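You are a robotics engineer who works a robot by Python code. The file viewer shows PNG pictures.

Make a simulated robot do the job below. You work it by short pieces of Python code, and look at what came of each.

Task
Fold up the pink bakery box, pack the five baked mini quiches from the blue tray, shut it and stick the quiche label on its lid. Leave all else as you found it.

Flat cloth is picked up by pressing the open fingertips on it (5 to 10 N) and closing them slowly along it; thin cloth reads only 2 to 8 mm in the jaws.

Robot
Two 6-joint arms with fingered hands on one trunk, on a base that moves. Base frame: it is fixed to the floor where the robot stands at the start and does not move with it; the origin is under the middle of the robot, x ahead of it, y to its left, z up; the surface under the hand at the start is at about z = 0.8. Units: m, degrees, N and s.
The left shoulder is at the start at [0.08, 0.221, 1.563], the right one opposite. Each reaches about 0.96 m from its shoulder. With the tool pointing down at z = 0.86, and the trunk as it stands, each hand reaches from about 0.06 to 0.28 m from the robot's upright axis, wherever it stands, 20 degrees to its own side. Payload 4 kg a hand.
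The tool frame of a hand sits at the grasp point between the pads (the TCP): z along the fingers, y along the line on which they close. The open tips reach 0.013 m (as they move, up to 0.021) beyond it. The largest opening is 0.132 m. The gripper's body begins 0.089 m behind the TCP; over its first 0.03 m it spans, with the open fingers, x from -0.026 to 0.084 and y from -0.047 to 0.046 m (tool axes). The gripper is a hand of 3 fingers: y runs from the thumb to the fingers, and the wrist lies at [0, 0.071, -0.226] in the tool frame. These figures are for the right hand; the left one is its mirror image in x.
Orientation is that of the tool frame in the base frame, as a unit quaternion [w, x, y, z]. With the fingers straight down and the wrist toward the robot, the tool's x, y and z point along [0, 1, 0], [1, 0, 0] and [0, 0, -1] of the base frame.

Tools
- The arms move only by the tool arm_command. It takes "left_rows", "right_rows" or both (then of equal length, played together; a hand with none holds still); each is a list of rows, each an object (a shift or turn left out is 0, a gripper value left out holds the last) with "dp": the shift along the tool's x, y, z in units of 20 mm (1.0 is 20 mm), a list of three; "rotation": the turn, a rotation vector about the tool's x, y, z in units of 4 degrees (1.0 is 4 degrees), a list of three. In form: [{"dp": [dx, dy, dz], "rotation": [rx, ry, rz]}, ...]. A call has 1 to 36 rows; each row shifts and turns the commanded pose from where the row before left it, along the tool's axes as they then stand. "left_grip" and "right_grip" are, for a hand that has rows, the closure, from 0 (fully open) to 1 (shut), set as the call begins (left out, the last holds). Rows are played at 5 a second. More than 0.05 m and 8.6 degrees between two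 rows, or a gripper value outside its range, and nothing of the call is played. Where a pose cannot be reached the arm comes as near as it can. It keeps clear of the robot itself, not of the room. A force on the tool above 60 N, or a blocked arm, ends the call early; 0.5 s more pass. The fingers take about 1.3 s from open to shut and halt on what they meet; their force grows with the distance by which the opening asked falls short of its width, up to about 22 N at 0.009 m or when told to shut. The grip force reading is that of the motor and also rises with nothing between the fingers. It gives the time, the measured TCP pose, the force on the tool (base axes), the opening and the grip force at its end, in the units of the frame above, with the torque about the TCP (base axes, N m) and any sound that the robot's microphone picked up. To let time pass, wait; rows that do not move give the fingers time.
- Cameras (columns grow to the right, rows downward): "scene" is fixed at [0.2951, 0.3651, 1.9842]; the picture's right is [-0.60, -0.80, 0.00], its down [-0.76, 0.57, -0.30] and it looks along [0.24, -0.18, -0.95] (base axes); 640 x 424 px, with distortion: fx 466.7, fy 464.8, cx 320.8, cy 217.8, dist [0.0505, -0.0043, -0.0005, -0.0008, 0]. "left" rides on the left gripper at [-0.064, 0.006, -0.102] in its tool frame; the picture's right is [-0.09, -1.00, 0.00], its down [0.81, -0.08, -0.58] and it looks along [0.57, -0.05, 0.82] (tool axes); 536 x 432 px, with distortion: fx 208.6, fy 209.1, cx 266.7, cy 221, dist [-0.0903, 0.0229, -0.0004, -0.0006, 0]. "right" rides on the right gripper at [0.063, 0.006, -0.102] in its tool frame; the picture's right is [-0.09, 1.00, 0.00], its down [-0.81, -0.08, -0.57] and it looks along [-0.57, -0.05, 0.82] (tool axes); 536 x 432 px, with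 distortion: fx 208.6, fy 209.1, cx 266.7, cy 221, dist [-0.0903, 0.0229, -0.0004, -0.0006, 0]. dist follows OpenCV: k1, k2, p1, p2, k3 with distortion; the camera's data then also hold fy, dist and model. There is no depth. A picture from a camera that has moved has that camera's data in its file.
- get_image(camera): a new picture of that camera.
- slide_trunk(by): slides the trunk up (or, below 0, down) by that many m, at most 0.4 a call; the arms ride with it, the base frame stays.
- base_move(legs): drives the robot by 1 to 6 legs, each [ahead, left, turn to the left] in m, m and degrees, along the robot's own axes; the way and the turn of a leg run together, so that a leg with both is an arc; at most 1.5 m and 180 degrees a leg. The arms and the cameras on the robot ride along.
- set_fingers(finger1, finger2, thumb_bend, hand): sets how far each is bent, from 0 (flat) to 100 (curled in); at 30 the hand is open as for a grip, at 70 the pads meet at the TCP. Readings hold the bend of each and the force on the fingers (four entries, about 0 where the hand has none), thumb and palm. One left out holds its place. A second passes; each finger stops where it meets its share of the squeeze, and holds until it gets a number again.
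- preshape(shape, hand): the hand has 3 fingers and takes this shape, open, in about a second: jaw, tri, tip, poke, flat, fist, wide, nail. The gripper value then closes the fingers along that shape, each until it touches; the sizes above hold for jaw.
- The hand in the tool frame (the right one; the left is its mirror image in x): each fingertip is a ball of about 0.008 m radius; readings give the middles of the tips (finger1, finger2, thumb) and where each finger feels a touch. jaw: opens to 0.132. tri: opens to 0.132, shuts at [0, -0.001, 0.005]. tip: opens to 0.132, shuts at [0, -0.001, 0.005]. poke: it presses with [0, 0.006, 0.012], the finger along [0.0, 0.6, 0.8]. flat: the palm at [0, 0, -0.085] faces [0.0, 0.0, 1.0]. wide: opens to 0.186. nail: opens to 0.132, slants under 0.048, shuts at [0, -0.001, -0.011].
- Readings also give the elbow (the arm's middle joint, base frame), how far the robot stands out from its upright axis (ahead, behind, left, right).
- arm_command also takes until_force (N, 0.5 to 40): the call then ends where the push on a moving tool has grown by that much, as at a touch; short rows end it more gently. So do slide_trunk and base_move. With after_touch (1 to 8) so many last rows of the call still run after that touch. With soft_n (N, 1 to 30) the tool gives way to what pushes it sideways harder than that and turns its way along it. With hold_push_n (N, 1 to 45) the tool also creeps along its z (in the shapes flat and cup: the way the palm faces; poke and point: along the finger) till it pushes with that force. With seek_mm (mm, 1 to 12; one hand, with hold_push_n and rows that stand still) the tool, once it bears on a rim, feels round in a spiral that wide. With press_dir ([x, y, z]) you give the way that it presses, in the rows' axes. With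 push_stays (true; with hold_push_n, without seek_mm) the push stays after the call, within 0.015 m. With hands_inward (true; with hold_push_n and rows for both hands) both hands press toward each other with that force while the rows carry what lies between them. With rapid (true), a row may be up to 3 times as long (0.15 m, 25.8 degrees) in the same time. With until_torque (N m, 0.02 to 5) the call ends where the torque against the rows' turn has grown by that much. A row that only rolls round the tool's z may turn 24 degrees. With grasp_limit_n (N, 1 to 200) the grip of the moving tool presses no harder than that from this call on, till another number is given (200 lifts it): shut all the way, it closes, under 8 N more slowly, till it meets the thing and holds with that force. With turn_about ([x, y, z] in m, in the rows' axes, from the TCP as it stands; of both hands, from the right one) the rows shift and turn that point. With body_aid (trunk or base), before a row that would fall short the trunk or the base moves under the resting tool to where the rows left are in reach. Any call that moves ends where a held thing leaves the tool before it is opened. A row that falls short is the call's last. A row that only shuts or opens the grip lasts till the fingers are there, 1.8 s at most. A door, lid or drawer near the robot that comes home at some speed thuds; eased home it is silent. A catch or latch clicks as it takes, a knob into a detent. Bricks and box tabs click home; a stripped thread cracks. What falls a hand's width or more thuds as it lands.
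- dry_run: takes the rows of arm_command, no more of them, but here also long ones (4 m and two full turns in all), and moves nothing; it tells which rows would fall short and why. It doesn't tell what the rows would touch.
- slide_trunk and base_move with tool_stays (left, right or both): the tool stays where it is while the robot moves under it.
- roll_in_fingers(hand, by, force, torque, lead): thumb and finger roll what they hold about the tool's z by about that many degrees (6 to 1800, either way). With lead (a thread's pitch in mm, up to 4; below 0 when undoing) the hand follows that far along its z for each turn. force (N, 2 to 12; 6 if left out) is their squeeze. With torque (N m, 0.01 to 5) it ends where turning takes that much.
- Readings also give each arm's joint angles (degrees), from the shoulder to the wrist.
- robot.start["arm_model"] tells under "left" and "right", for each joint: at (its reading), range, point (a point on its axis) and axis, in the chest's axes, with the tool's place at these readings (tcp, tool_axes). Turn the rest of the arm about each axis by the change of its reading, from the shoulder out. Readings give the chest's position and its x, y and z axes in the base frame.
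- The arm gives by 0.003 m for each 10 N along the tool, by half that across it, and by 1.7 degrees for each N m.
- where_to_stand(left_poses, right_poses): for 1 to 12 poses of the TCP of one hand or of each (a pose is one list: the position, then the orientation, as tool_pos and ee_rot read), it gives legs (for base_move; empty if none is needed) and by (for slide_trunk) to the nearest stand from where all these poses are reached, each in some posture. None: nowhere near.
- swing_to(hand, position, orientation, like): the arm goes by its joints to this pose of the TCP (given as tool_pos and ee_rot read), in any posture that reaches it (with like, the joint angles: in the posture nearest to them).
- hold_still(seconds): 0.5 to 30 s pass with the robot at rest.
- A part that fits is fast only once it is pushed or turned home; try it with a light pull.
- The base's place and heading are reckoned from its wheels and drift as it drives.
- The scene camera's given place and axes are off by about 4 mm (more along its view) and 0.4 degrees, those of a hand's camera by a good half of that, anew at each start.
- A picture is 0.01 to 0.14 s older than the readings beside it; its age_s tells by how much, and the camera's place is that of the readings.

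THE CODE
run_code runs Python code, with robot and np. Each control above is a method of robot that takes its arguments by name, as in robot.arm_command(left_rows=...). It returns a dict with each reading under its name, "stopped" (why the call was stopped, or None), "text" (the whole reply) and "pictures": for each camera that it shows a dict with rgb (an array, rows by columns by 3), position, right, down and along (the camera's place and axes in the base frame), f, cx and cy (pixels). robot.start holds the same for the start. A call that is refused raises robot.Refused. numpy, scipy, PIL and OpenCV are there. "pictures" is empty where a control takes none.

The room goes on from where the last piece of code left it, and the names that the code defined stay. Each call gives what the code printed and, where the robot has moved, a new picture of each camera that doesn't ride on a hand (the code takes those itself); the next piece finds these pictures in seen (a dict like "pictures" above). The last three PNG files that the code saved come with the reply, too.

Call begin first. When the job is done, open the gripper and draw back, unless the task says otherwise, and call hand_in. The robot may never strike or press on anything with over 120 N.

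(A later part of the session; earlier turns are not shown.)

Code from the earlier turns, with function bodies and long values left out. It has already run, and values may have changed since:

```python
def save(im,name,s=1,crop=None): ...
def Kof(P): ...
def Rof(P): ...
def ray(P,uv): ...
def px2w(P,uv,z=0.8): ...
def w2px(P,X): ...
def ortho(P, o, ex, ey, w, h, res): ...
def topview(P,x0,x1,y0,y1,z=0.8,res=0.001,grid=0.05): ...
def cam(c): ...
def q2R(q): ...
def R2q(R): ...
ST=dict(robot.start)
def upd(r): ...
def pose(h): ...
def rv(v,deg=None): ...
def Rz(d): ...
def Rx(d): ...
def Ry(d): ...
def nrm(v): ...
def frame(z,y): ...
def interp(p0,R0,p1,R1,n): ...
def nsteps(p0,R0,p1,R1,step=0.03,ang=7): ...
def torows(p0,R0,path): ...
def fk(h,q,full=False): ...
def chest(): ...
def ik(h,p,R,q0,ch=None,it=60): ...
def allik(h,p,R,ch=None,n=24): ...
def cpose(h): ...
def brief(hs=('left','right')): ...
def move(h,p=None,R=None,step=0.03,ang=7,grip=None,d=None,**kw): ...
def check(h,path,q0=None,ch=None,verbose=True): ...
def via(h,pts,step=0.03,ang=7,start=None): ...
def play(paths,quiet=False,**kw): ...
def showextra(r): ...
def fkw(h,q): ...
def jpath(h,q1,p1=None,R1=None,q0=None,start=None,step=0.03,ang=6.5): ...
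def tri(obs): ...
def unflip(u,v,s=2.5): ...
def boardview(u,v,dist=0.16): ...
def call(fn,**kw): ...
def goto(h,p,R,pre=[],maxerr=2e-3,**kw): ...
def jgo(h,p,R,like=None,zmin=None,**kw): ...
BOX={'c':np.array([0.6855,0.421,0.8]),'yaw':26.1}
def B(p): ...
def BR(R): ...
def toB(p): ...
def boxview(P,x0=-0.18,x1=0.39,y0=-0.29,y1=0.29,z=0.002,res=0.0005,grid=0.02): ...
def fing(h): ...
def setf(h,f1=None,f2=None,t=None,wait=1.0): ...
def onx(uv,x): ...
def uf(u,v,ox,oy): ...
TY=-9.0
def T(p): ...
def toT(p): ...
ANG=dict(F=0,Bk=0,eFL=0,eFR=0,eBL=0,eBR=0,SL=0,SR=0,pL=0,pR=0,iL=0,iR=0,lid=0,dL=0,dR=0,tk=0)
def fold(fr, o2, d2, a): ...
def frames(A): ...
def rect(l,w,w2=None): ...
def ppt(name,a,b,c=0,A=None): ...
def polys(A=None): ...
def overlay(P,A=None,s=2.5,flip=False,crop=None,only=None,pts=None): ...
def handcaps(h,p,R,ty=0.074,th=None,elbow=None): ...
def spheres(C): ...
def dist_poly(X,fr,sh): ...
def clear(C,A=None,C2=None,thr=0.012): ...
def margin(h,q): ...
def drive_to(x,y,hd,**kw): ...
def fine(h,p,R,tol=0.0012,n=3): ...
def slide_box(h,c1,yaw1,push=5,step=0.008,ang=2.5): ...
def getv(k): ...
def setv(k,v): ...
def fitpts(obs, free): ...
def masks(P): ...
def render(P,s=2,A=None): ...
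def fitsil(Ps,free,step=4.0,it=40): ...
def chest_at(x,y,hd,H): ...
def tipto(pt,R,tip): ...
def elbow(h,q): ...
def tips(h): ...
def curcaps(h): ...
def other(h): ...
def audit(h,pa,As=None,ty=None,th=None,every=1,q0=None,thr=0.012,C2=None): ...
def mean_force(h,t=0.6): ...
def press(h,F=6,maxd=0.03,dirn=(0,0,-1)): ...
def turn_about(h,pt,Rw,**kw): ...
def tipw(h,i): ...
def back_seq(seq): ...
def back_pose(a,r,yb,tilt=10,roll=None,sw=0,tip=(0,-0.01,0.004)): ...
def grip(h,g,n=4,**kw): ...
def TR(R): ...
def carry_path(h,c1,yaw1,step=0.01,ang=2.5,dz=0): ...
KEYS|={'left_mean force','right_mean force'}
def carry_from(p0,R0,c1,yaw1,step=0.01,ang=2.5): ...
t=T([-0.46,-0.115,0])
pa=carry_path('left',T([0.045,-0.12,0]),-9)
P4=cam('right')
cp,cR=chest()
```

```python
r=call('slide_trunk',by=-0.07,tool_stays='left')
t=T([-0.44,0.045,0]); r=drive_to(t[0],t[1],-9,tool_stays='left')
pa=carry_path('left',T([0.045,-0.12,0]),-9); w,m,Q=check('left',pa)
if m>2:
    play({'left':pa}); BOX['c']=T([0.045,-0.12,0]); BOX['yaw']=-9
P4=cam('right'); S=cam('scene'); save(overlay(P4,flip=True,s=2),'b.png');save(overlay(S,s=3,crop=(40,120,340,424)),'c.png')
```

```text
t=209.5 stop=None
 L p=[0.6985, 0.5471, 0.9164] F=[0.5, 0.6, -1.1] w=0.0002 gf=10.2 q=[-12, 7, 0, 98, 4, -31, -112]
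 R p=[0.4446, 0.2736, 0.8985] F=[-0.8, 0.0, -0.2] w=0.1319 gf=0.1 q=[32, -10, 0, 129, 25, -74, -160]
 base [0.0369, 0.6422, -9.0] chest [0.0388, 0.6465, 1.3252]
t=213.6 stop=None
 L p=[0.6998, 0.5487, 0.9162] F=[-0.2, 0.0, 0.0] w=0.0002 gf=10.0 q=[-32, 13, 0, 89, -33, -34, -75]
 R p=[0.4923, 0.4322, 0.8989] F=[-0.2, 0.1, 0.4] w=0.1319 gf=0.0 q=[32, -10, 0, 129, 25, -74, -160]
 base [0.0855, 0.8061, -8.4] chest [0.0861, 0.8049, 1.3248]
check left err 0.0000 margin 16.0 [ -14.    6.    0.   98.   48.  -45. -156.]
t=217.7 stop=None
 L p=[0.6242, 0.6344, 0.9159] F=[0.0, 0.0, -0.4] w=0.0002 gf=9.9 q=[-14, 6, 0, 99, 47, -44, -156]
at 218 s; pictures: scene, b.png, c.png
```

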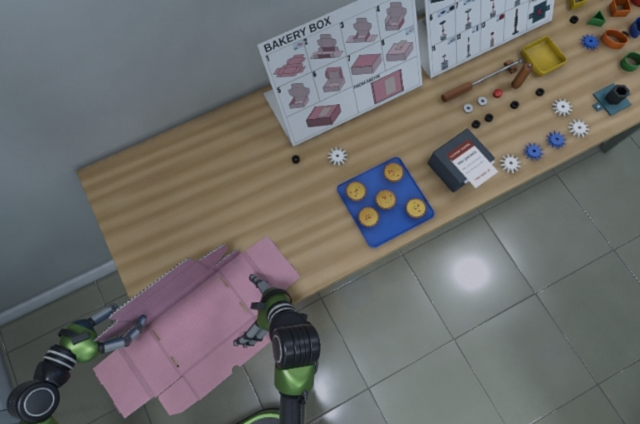

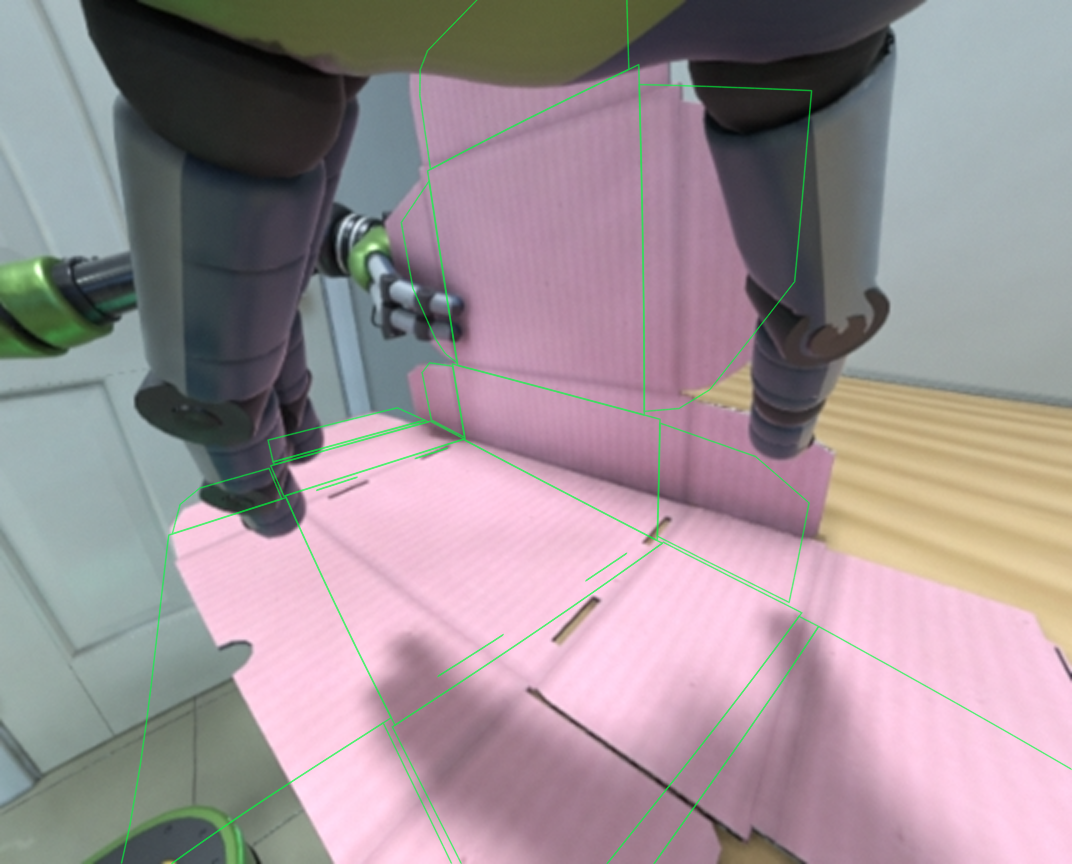

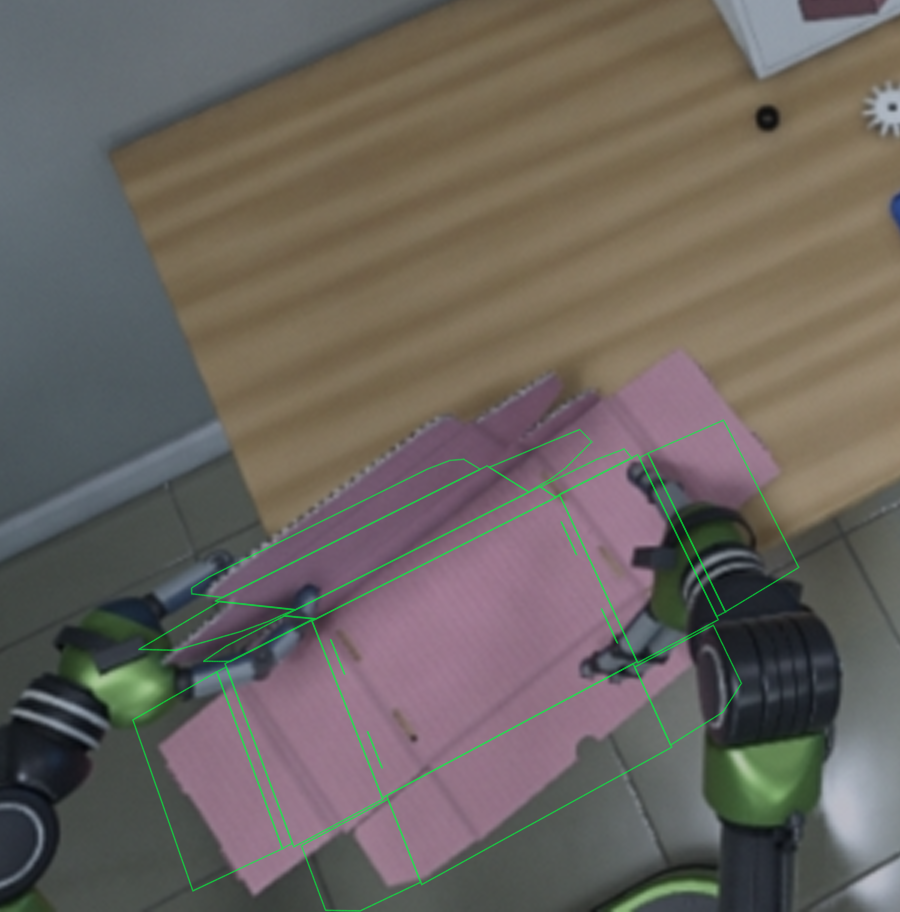

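```python
move('right',d=[0,0,0.04])
t=T([-0.46,-0.06,0]); r=drive_to(t[0],t[1],ST['robot x, y, heading'][2],tool_stays='left')
BOX['yaw']=1; BOX['c']=BOX['c']+[0.015,-0.008,0]
P4=cam('right'); S=cam('scene'); fitsil([P4],['x','y','yaw','Bk'],step=3)
save(overlay(P4,flip=True,s=2),'b.png');save(overlay(S,s=3,crop=(40,120,340,424)),'c.png')
```

```text
t=218.7 stop=None
 R p=[0.4932, 0.4318, 0.9392] F=[-0.3, 0.5, -0.8] w=0.1319 gf=0.0 q=[32, -7, 0, 134, 24, -81, -157]
t=221.8 stop=None
 L p=[0.6246, 0.6346, 0.916] F=[-0.4, -0.5, -0.6] w=0.0002 gf=9.6 q=[1, 7, 0, 98, 58, -56, -168]
 R p=[0.4573, 0.3244, 0.9406] F=[0.0, 0.1, -0.2] w=0.1319 gf=0.0 q=[32, -6, 0, 134, 24, -81, -157]
 base [0.0473, 0.695, -8.4] chest [0.048, 0.6977, 1.3249]
{'x': np.float64(555.6), 'y': np.float64(548.7), 'yaw': 1.3, 'Bk': 94.3} 713 T: [ 0.0646 -0.1288  0.    ]
at 222 s; pictures: scene, b.png, c.png
```

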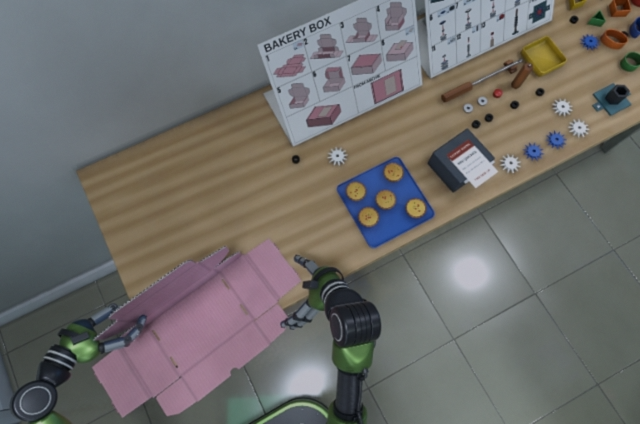

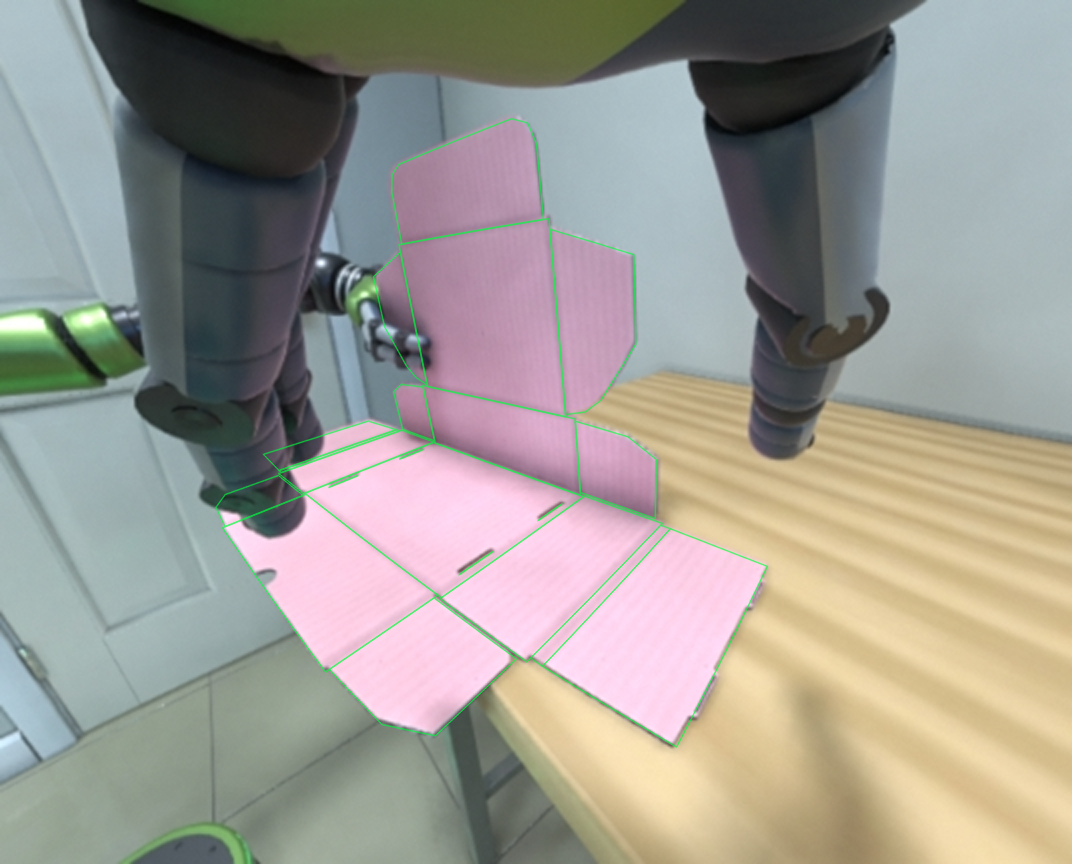

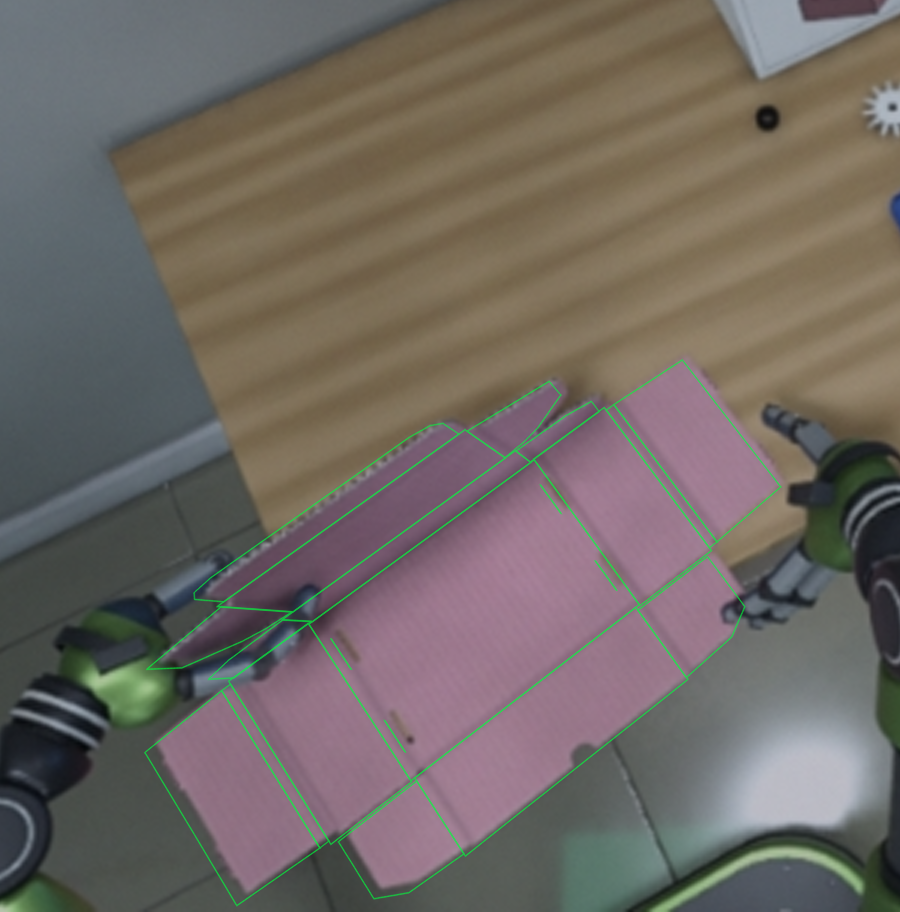

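```python
ANG['Bk']=93.5
def Rside(h,inc=55,az=0):
    # closed hand coming from its own side, inclined by inc from vertical, swung by az toward the robot
    s=1 if h=='left' else -1; i=np.radians(inc)
    return Rz(s*az)@frame([0,-s*np.sin(i),-np.cos(i)],[0,-s*np.cos(i),np.sin(i)])
def paddle(name,a,b,Rb_,A,gap=0,side=-1):
    # TCP of the closed hand (orientation Rb_ in box frame) so that its nearest tip ball touches the panel at (a,b)
    o,e1,e2,n=frames(A)[name]; n=n*side
    balls=np.array([[0.012,0.002,0.004],[-0.012,0.002,0.004],[0,-0.002,0.001]])@Rb_.T
    d=balls@n; w=np.exp(-(d-d.min())/0.003); c=(balls*w[:,None]).sum(0)/w.sum(); c=c+n*(d.min()-c@n)
    return B((o+e1*a+e2*b+n*(9+gap))/1000-c),BR(Rb_)
grip('right',1.0,n=8,grasp_limit_n=12)
Rb_=Rside('right',55,0); pA=paddle('eBR',42,40,Rb_,ANG,gap=12); pB=paddle('eBR',42,40,Rb_,ANG)
pre=pA[0]+Rz(BOX['yaw'])@[0,-0.08,0.05]
pa=via('right',[(pre,pA[1]),pA]); ok=audit('right',pa)
piv=B([0.072,0.08,0]); pull=[(piv+Rz(-a)@(pB[0]-piv),Rz(-a)@pB[1]) for a in np.linspace(0,11,8)]
check('right',pa+pull)
if ok:
    play({'right':pa}); fine('right',*pA); play({'right':pull})
    move('right',d=Rz(TY)@[0.012,0,0])
    BOX['c']=piv+Rz(-10.3)@(BOX['c']-piv); BOX['yaw']-=10.3
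    goto('right',T([0.0,-0.40,0.16]),TR(Rside('right',40,45)),pre=[(pose('right')[0]+Rz(TY)@[0,-0.09,0.05],None)])
    P4=cam('right'); S=cam('scene'); fitsil([P4],['x','y','yaw','Bk'],step=3)
    save(overlay(P4,s=2),'b.png');save(overlay(S,s=3,crop=(40,120,340,424)),'c.png')
```

```text
t=227.9 stop=None
 R p=[0.4572, 0.3243, 0.9406] F=[0.2, -0.8, -0.3] w=0.0000 gf=12.0 q=[32, -6, 0, 134, 24, -81, -157]
right jaw [72.0, 72.0, 71.0] [[0.0115, 0.0032, 0.0042], [-0.0124, 0.0034, 0.0043], [0.0001, -0.0032, 0.0017]] forces [0.0, 0.1, 0.0, 0.1, 0.0, 0.0] w 0.0
check right err 0.0001 margin 11.7 [  12.   41.    0.   49.   14.  -95. -111.]
check right err 0.0002 margin 11.1 [  15.   26.    0.   75.   15. -104. -100.]
t=231.3 stop=None
 R p=[0.6647, 0.3988, 0.8417] F=[0.4, -0.5, -0.4] w=0.0000 gf=12.5 q=[12, 40, 0, 52, 14, -97, -111]
 fine err [ 1.8756 -1.5456  1.9935]
t=235.2 stop=None
 R p=[0.609, 0.3967, 0.8421] F=[0.3, 0.0, -0.9] w=0.0000 gf=12.2 q=[15, 25, 0, 77, 15, -105, -101]
t=235.9 stop=None
 R p=[0.6205, 0.3946, 0.844] F=[0.5, -0.7, -0.3] w=0.0000 gf=11.6 q=[15, 27, 0, 74, 15, -103, -101]
NOT MOVED: path fails 0.15594402963946374 0.0
{'x': np.float64(538.9), 'y': np.float64(561.0), 'yaw': -9.1, 'Bk': 92.4} 4238 T: [ 0.0461 -0.1193  0.    ]
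at 236 s; pictures: scene, b.png, c.png
```

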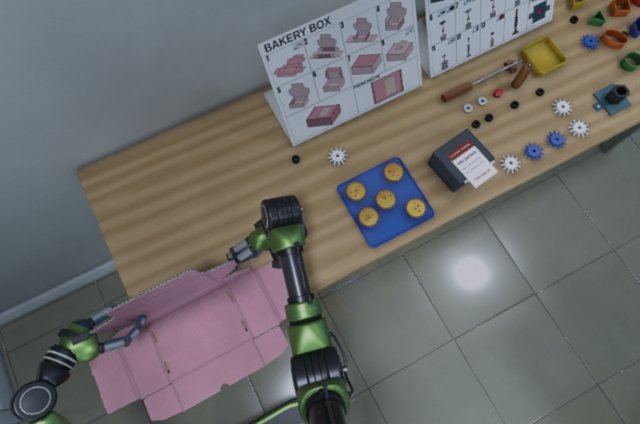

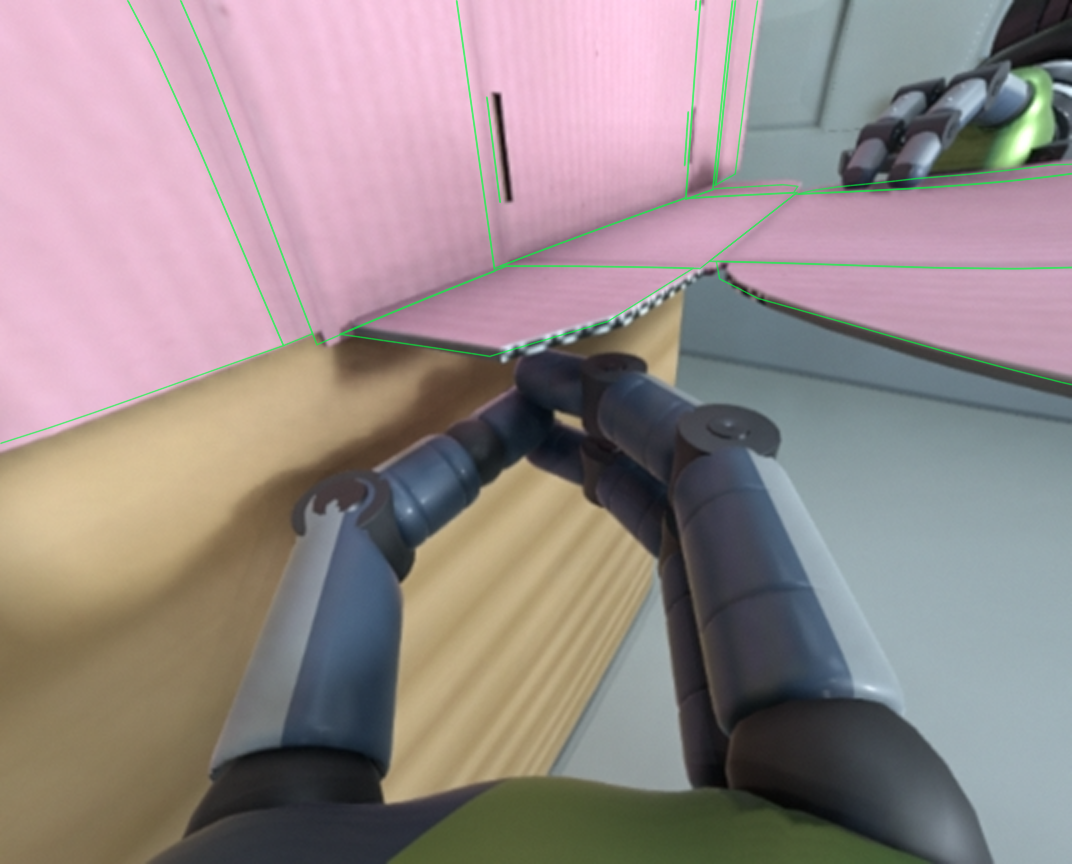

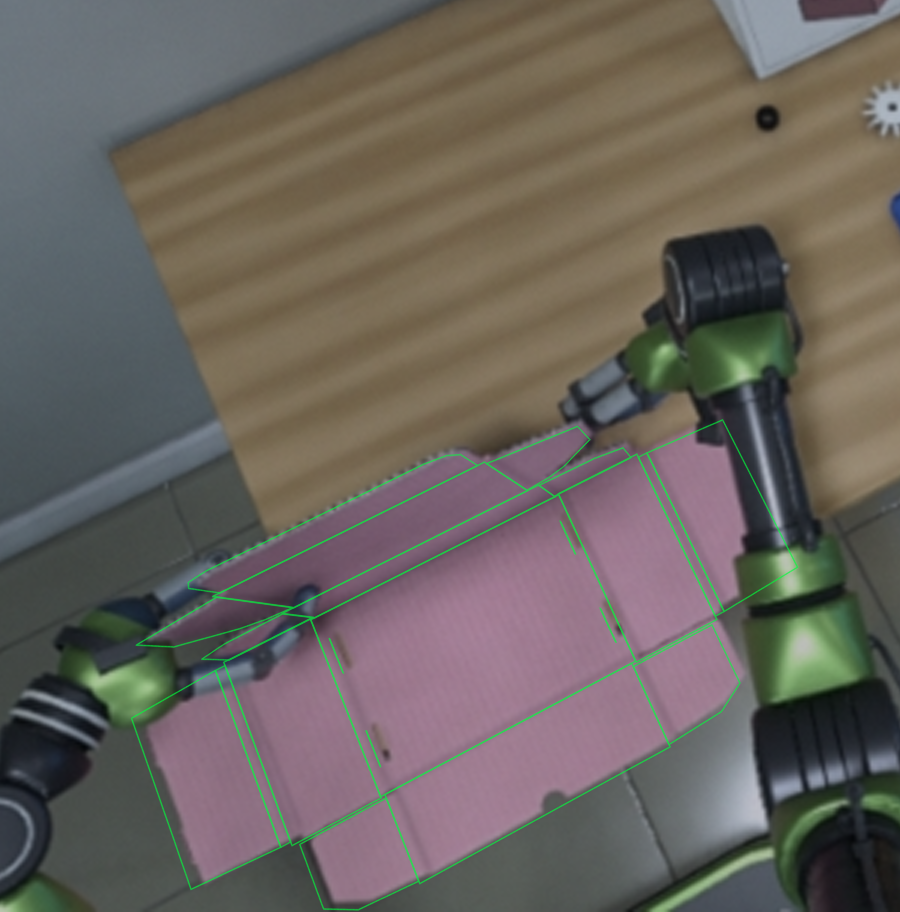

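```python
grip('left',0.6,n=5)
p,R=pose('left'); move('left',p-R[:,2]*0.10)
def hold_pose(h,xb,yb,tilt=20,yaw=0,inside=True):
    s=1 if h=='right' else -1
    R0=Rz(yaw)@Ry(-tilt)@frame([0,0,-1],[0,s if inside else -s,0])
    t=np.array(ST[h+'_fingertips']); w=t@R0.T; f=w[:2][w[:2,2].argmin()]; th=w[2]
    d=f-th; ax=nrm(np.cross(d,[0,0,1])); a=np.degrees(np.arctan2(d[2],np.linalg.norm(d[:2]))); R0=rv(ax,-a)@R0
    w=t@R0.T; z=0.0105-w[:,2].min()
    return B([xb,yb,z]),BR(R0)
def hold(h,xb,yb,tilt=20,yaw=0,F=9,pre=[],up=0.06,inside=True,joint=False):
    p,R=hold_pose(h,xb,yb,tilt,yaw,inside)
    pa=via(h,pre+[(p+[0,0,up],R),(p+[0,0,0.008],R)])
    if not audit(h,pa,thr=0.005): print('NOT MOVED'); return False
    play({h:pa},quiet=True); press(h,F); return True
grip('left',0.3,n=3)
r=call('slide_trunk',by=0.07,tool_stays='both')
p,R=hold_pose('left',0.0,0.035)
pre=[(B([-0.03,0.2,0.17]),None)]
pa=via('left',pre+[(p+[0,0,0.08],R),(p+[0,0,0.008],R)]); audit('left',pa)
```

```text
t=238.1 stop=None
 L p=[0.6245, 0.6345, 0.9162] F=[-0.2, 0.3, 0.6] w=0.0519 gf=0.1 q=[1, 7, 0, 98, 58, -56, -168]
left jaw [54.0, 54.0, 54.0] [[-0.0115, 0.0337, 0.0051], [0.0115, 0.0342, 0.0061], [0.0001, -0.0346, 0.004]] forces [0.0, 0.1, 0.0, 0.0, 0.0, 0.0] w 0.0519
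t=239.5 stop=None
 L p=[0.6347, 0.7266, 0.9575] F=[-0.3, -0.9, -0.8] w=0.0521 gf=0.1 q=[14, 9, 0, 102, 62, -70, -168]
t=240.6 stop=None
 L p=[0.634, 0.7264, 0.9563] F=[0.3, 0.1, 0.2] w=0.0921 gf=0.1 q=[14, 9, 0, 102, 62, -70, -168]
left jaw [42.0, 42.0, 42.0] [[-0.0121, 0.0537, 0.0051], [0.0125, 0.0536, 0.0041], [0.0004, -0.0548, 0.0037]] forces [0.0, 0.0, 0.1, 0.1, 0.0, 0.0] w 0.0921
  !! left hand out of reach, approached as far as the arm can: row 1
t=241.7 stop=None
 L p=[0.6338, 0.7261, 0.9561] F=[-0.2, -0.3, -0.1] w=0.0921 gf=0.0 q=[14, 8, 0, 98, 64, -68, -172]
 R p=[0.6204, 0.3945, 0.8437] F=[0.7, 0.3, -1.0] w=0.0000 gf=11.9 q=[15, 27, 0, 69, 15, -99, -102]
 base [0.0472, 0.6951, -8.4] chest [0.05, 0.6985, 1.3519]
check left err 0.0308 margin 0.0 [ -41.   14.    0.   90.  -42. -112.  -55.]
   21 {'base': ('thtip', 8), 'table': ('thtip', 10)}
at 242 s; pictures: scene
```

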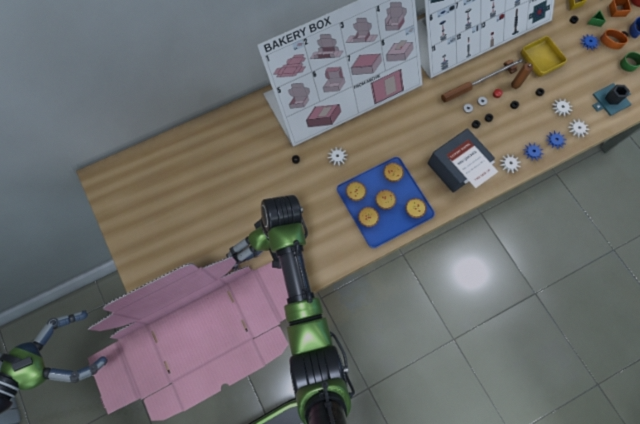

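```python
pa=via('left',[(B([0.0,0.24,0.15]),BR(frame([0.2,-0.7,-0.7],[-1,-0.6,0]))),(B([-0.03,0.2,0.11]),BR(Ry(-25)@frame([0,-0.2,-1],[0,-1,0])))])
if audit('left',pa):
    play({'left':pa})
    r=call('slide_trunk',by=0.09,tool_stays='both')
    hold('left',0.0,0.035)
    P3=cam('left'); P4=cam('right'); fitsil([P3],['x','y','yaw','Bk'],step=2)
    save(overlay(P3,s=2,flip=True),'a.png'); save(overlay(P4,s=2),'b.png')
```

```text
check left err 0.0000 margin 5.5 [ -20.   -4.    0.  126.  -36. -105.  -79.]
t=245.2 stop=None
 L p=[0.5414, 0.7648, 0.9124] F=[0.2, 0.4, -0.3] w=0.0921 gf=0.1 q=[-20, -5, 0, 127, -36, -105, -80]
t=247.1 stop=None
 L p=[0.5417, 0.7651, 0.9106] F=[0.0, 0.0, 0.4] w=0.0921 gf=0.0 q=[-20, -9, 0, 116, -35, -92, -70]
 R p=[0.621, 0.3942, 0.8437] F=[0.0, 0.4, -0.1] w=0.0000 gf=11.4 q=[15, 30, 0, 49, 15, -82, -106]
 base [0.0473, 0.6951, -8.4] chest [0.0496, 0.6973, 1.4416]
check left err 0.0000 margin 8.1 [ -41.   14.    0.   75.  -40. -100.  -45.]
  !! stopped in row 5 (left hand): the force on the tool changed by as much as was asked; the commanded pose now lies on the row's line, as far along as the tool got
t=255.2 stop=None
 L p=[0.5443, 0.5938, 0.8198] F=[0.6, -0.5, 10.0] w=0.0922 gf=0.0 q=[-42, 14, 0, 74, -40, -100, -44]
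 B: [0.0001 0.0333 0.0198] [1.5, 0.0, 0.0, 0.1, 7.6, 0.0]
{'x': np.float64(539.8), 'y': np.float64(563.7), 'yaw': -9.6, 'Bk': 96.3} 7915 T: [ 0.0466 -0.1164  0.    ]
at 255 s; pictures: scene, a.png, b.png
```

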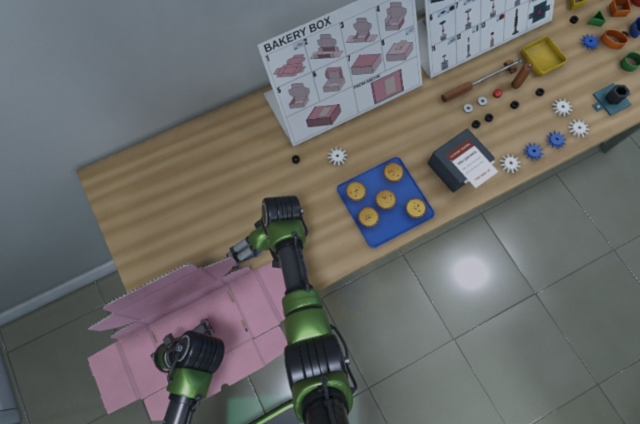

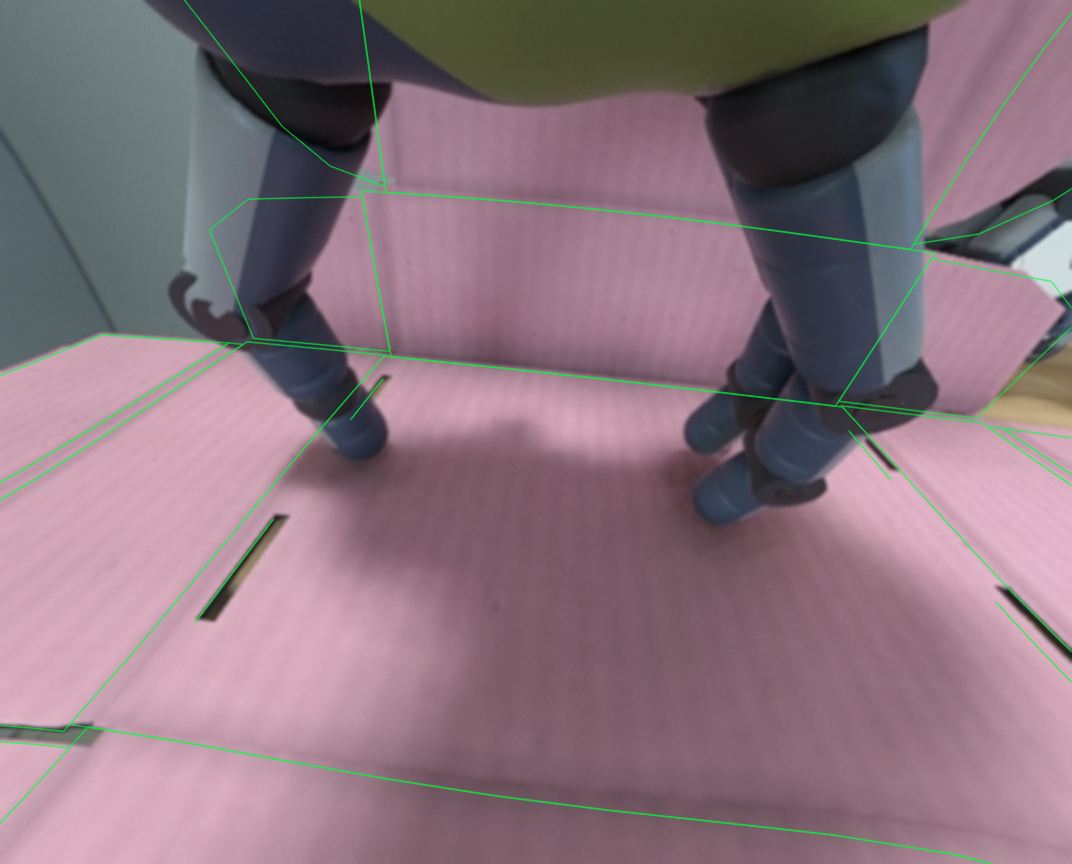

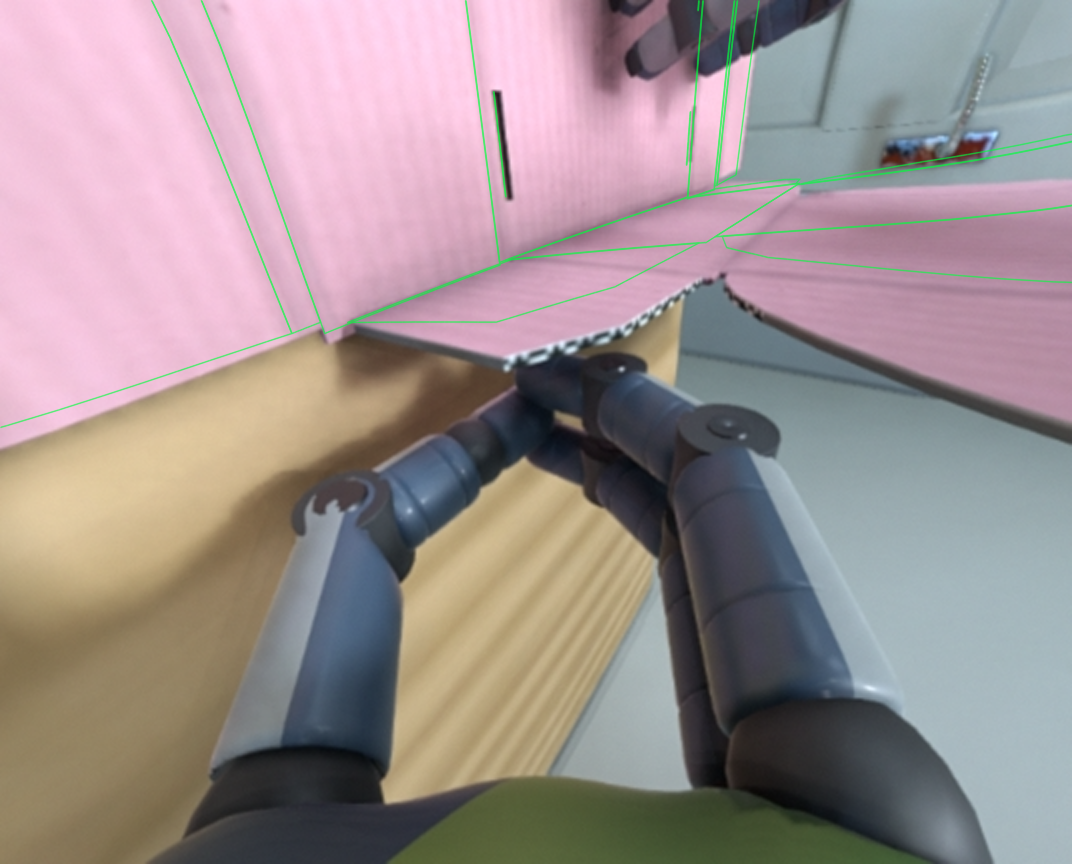

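```python
BOX['c']=np.array([0.5392,0.5615,0.8]); BOX['yaw']=-9.2; ANG['Bk']=91
def balance(h,F=10,n=3):
    for i in range(n):
        mean_force(h); ff=ST[h+'_finger forces']; f=ff[0]+ff[1]; t=ff[4]
        if abs(f-t)<2.5 and abs(f+t-F)<2.5: break
        p,R=pose(h); pf=tipw(h,0 if ff[0]>=ff[1] else 1); pt=tipw(h,2); d=pf-pt; L=np.linalg.norm(d)
        dzf=-np.clip((F/2-f)*0.0003,-0.002,0.002); dzt=-np.clip((F/2-t)*0.0003,-0.002,0.002)
        Rw=rv(nrm(np.cross(d,[0,0,1]))*(dzf-dzt)/L)
        move(h,pt+[0,0,dzt]+Rw@(p-pt),Rw@R,quiet=True)
    mean_force(h); print(h,'hold',ST[h+'_finger forces'])
balance('left')
def ear_path(h,name,a0,a1,azf,s=48,hh=40,inc=55,gap=0,da=5):
    pa=[];As=[]
    for a in np.linspace(a0,a1,int(abs(a1-a0)/da)+2):
        A=dict(ANG); A[name]=a; pa.append(paddle(name,s,hh,Rside(h,inc,azf(a)),A,gap)); As.append(A)
    return pa,As
azf=lambda a: np.interp(a,[0,40,118],[-5,0,40])
pa,As=ear_path('right','eBR',0,118,azf); audit('right',pa,As,every=2)
```

```text
left hold [2.2, 0.0, 0.0, 0.0, 6.1, 0.0]
check right err 0.0001 margin 26.9 [  8.  -2.   0.  92.  13. -82. -58.]
   0 {'eBR': ('f1tip', 0)}
   10 {'eBR': ('f1tip', -1)}
at 259 s; pictures: scene
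```

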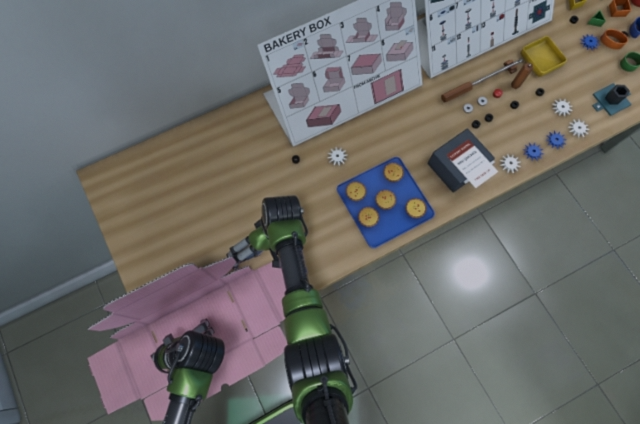

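```python
def runfold(h,pa,As,chunk=6,fmax=7,log=True):
    for i in range(0,len(pa),chunk):
        r=play({h:pa[i:i+chunk]},quiet=True); A=As[min(i+chunk,len(pa))-1]
        ch={k:round(A[k]) for k in A if abs(A[k]-ANG[k])>0.01}; ANG.update(A); ff=ST[h+'_finger forces']
        if log: print(ch,'F',ST[h+'_wrist_force'],'ff',ff,'err',np.round((pose(h)[0]-pa[min(i+chunk,len(pa))-1][0])*1000,1),'hold',ST[other(h)+'_finger forces'])
        if r['stopped'] or max(ff)>fmax or np.linalg.norm(ST[h+'_wrist_force'])>fmax+2: print('HALT'); return False
    return True
move('right',*pa[0])
runfold('right',pa[1:],As[1:])
P3=cam('left'); P4=cam('right')
save(overlay(P3,s=2,flip=True),'a.png'); save(overlay(P4,s=2),'b.png')
```

```text
t=259.5 stop=None
 R p=[0.6115, 0.3897, 0.8425] F=[0.0, -0.3, 0.7] w=0.0000 gf=12.2 q=[15, 31, 0, 47, 14, -83, -112]
{'eBR': 30} F [2.1, -2.2, 1.8] ff [0.0, 0.1, 0.0, 0.0, 0.0, 0.1] err [ 0.1 -0.9 -2.7] hold [3.9, 0.0, 0.0, 0.0, 5.1, 0.0]
{'eBR': 59} F [2.3, -4.0, 1.0] ff [0.0, 0.0, 0.0, 0.0, 0.0, 0.1] err [-1.6  0.2  1.9] hold [3.9, 0.1, 0.0, 0.1, 5.9, 0.0]
{'eBR': 88} F [0.6, 0.0, 0.2] ff [0.1, 0.0, 0.0, 0.0, 0.0, 0.0] err [-0.1  1.5  0.9] hold [5.2, 0.0, 0.1, 0.0, 3.7, 0.1]
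{'eBR': 118} F [-0.7, -1.2, 0.6] ff [0.0, 0.0, 0.1, 0.0, 0.0, 0.1] err [-1.4  0.5 -3. ] hold [3.7, 0.0, 0.1, 0.0, 4.8, 0.0]
at 266 s; pictures: scene, a.png, b.png
```

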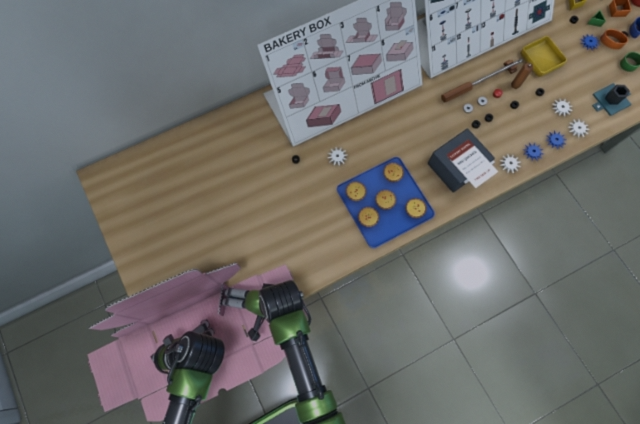

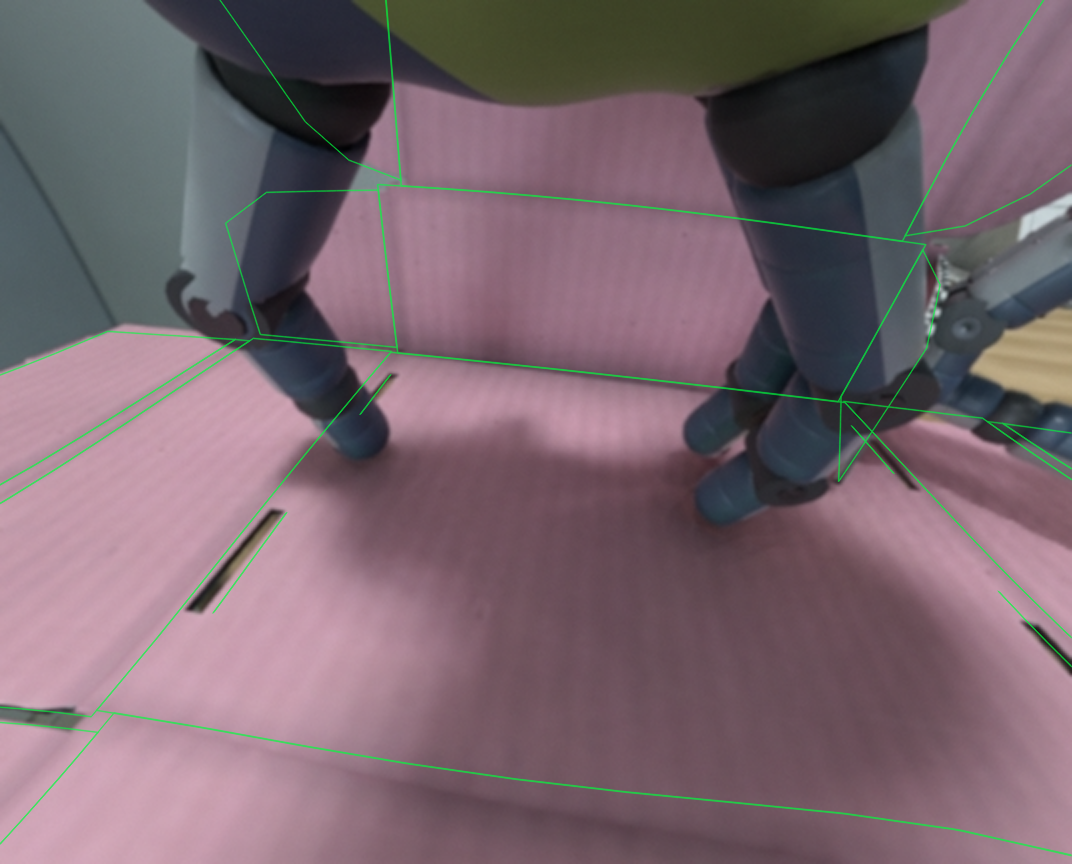

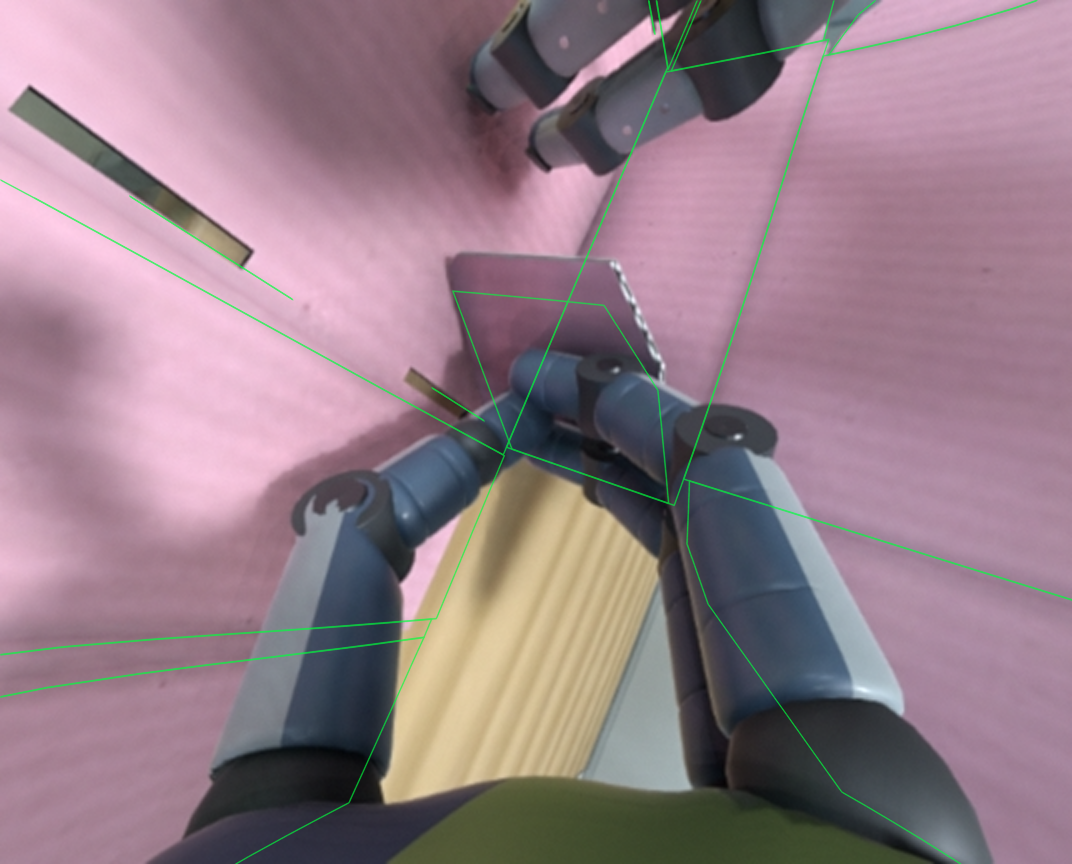

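```python
pa,As=ear_path('right','eBR',118,75,azf,gap=3); play({'right':pa},quiet=True); ANG['eBR']=85
VIEWR=(B([-0.03,-0.24,0.14]),BR(Rz(35)@Ry(-5)@frame([0,0.25,-1],[0,1,0])))
pa=via('right',[(pose('right')[0]+[0,-0.03,0.05],None),VIEWR])
if audit('right',pa): play({'right':pa})
P4=cam('right'); BOX['yaw']-=3; fitsil([P4],['x','y','yaw','Bk'],step=2)
save(overlay(P4,s=2.5,flip=True),'b.png'); save(P4['rgb'][::-1,::-1],'a.png',2.5)
```

```text
check right err 0.0000 margin 16.5 [  12.    2.    0.  112.  -14.  -92. -138.]
t=271.8 stop=None
 R p=[0.4707, 0.326, 0.9392] F=[-0.1, 0.4, 0.1] w=0.0000 gf=12.5 q=[12, 2, 0, 113, -14, -92, -139]
{'x': np.float64(532.5), 'y': np.float64(564.0), 'yaw': -12.1, 'Bk': 84.9} 5058 T: [ 0.0393 -0.1173  0.    ]
at 272 s; pictures: scene, b.png, a.png
```

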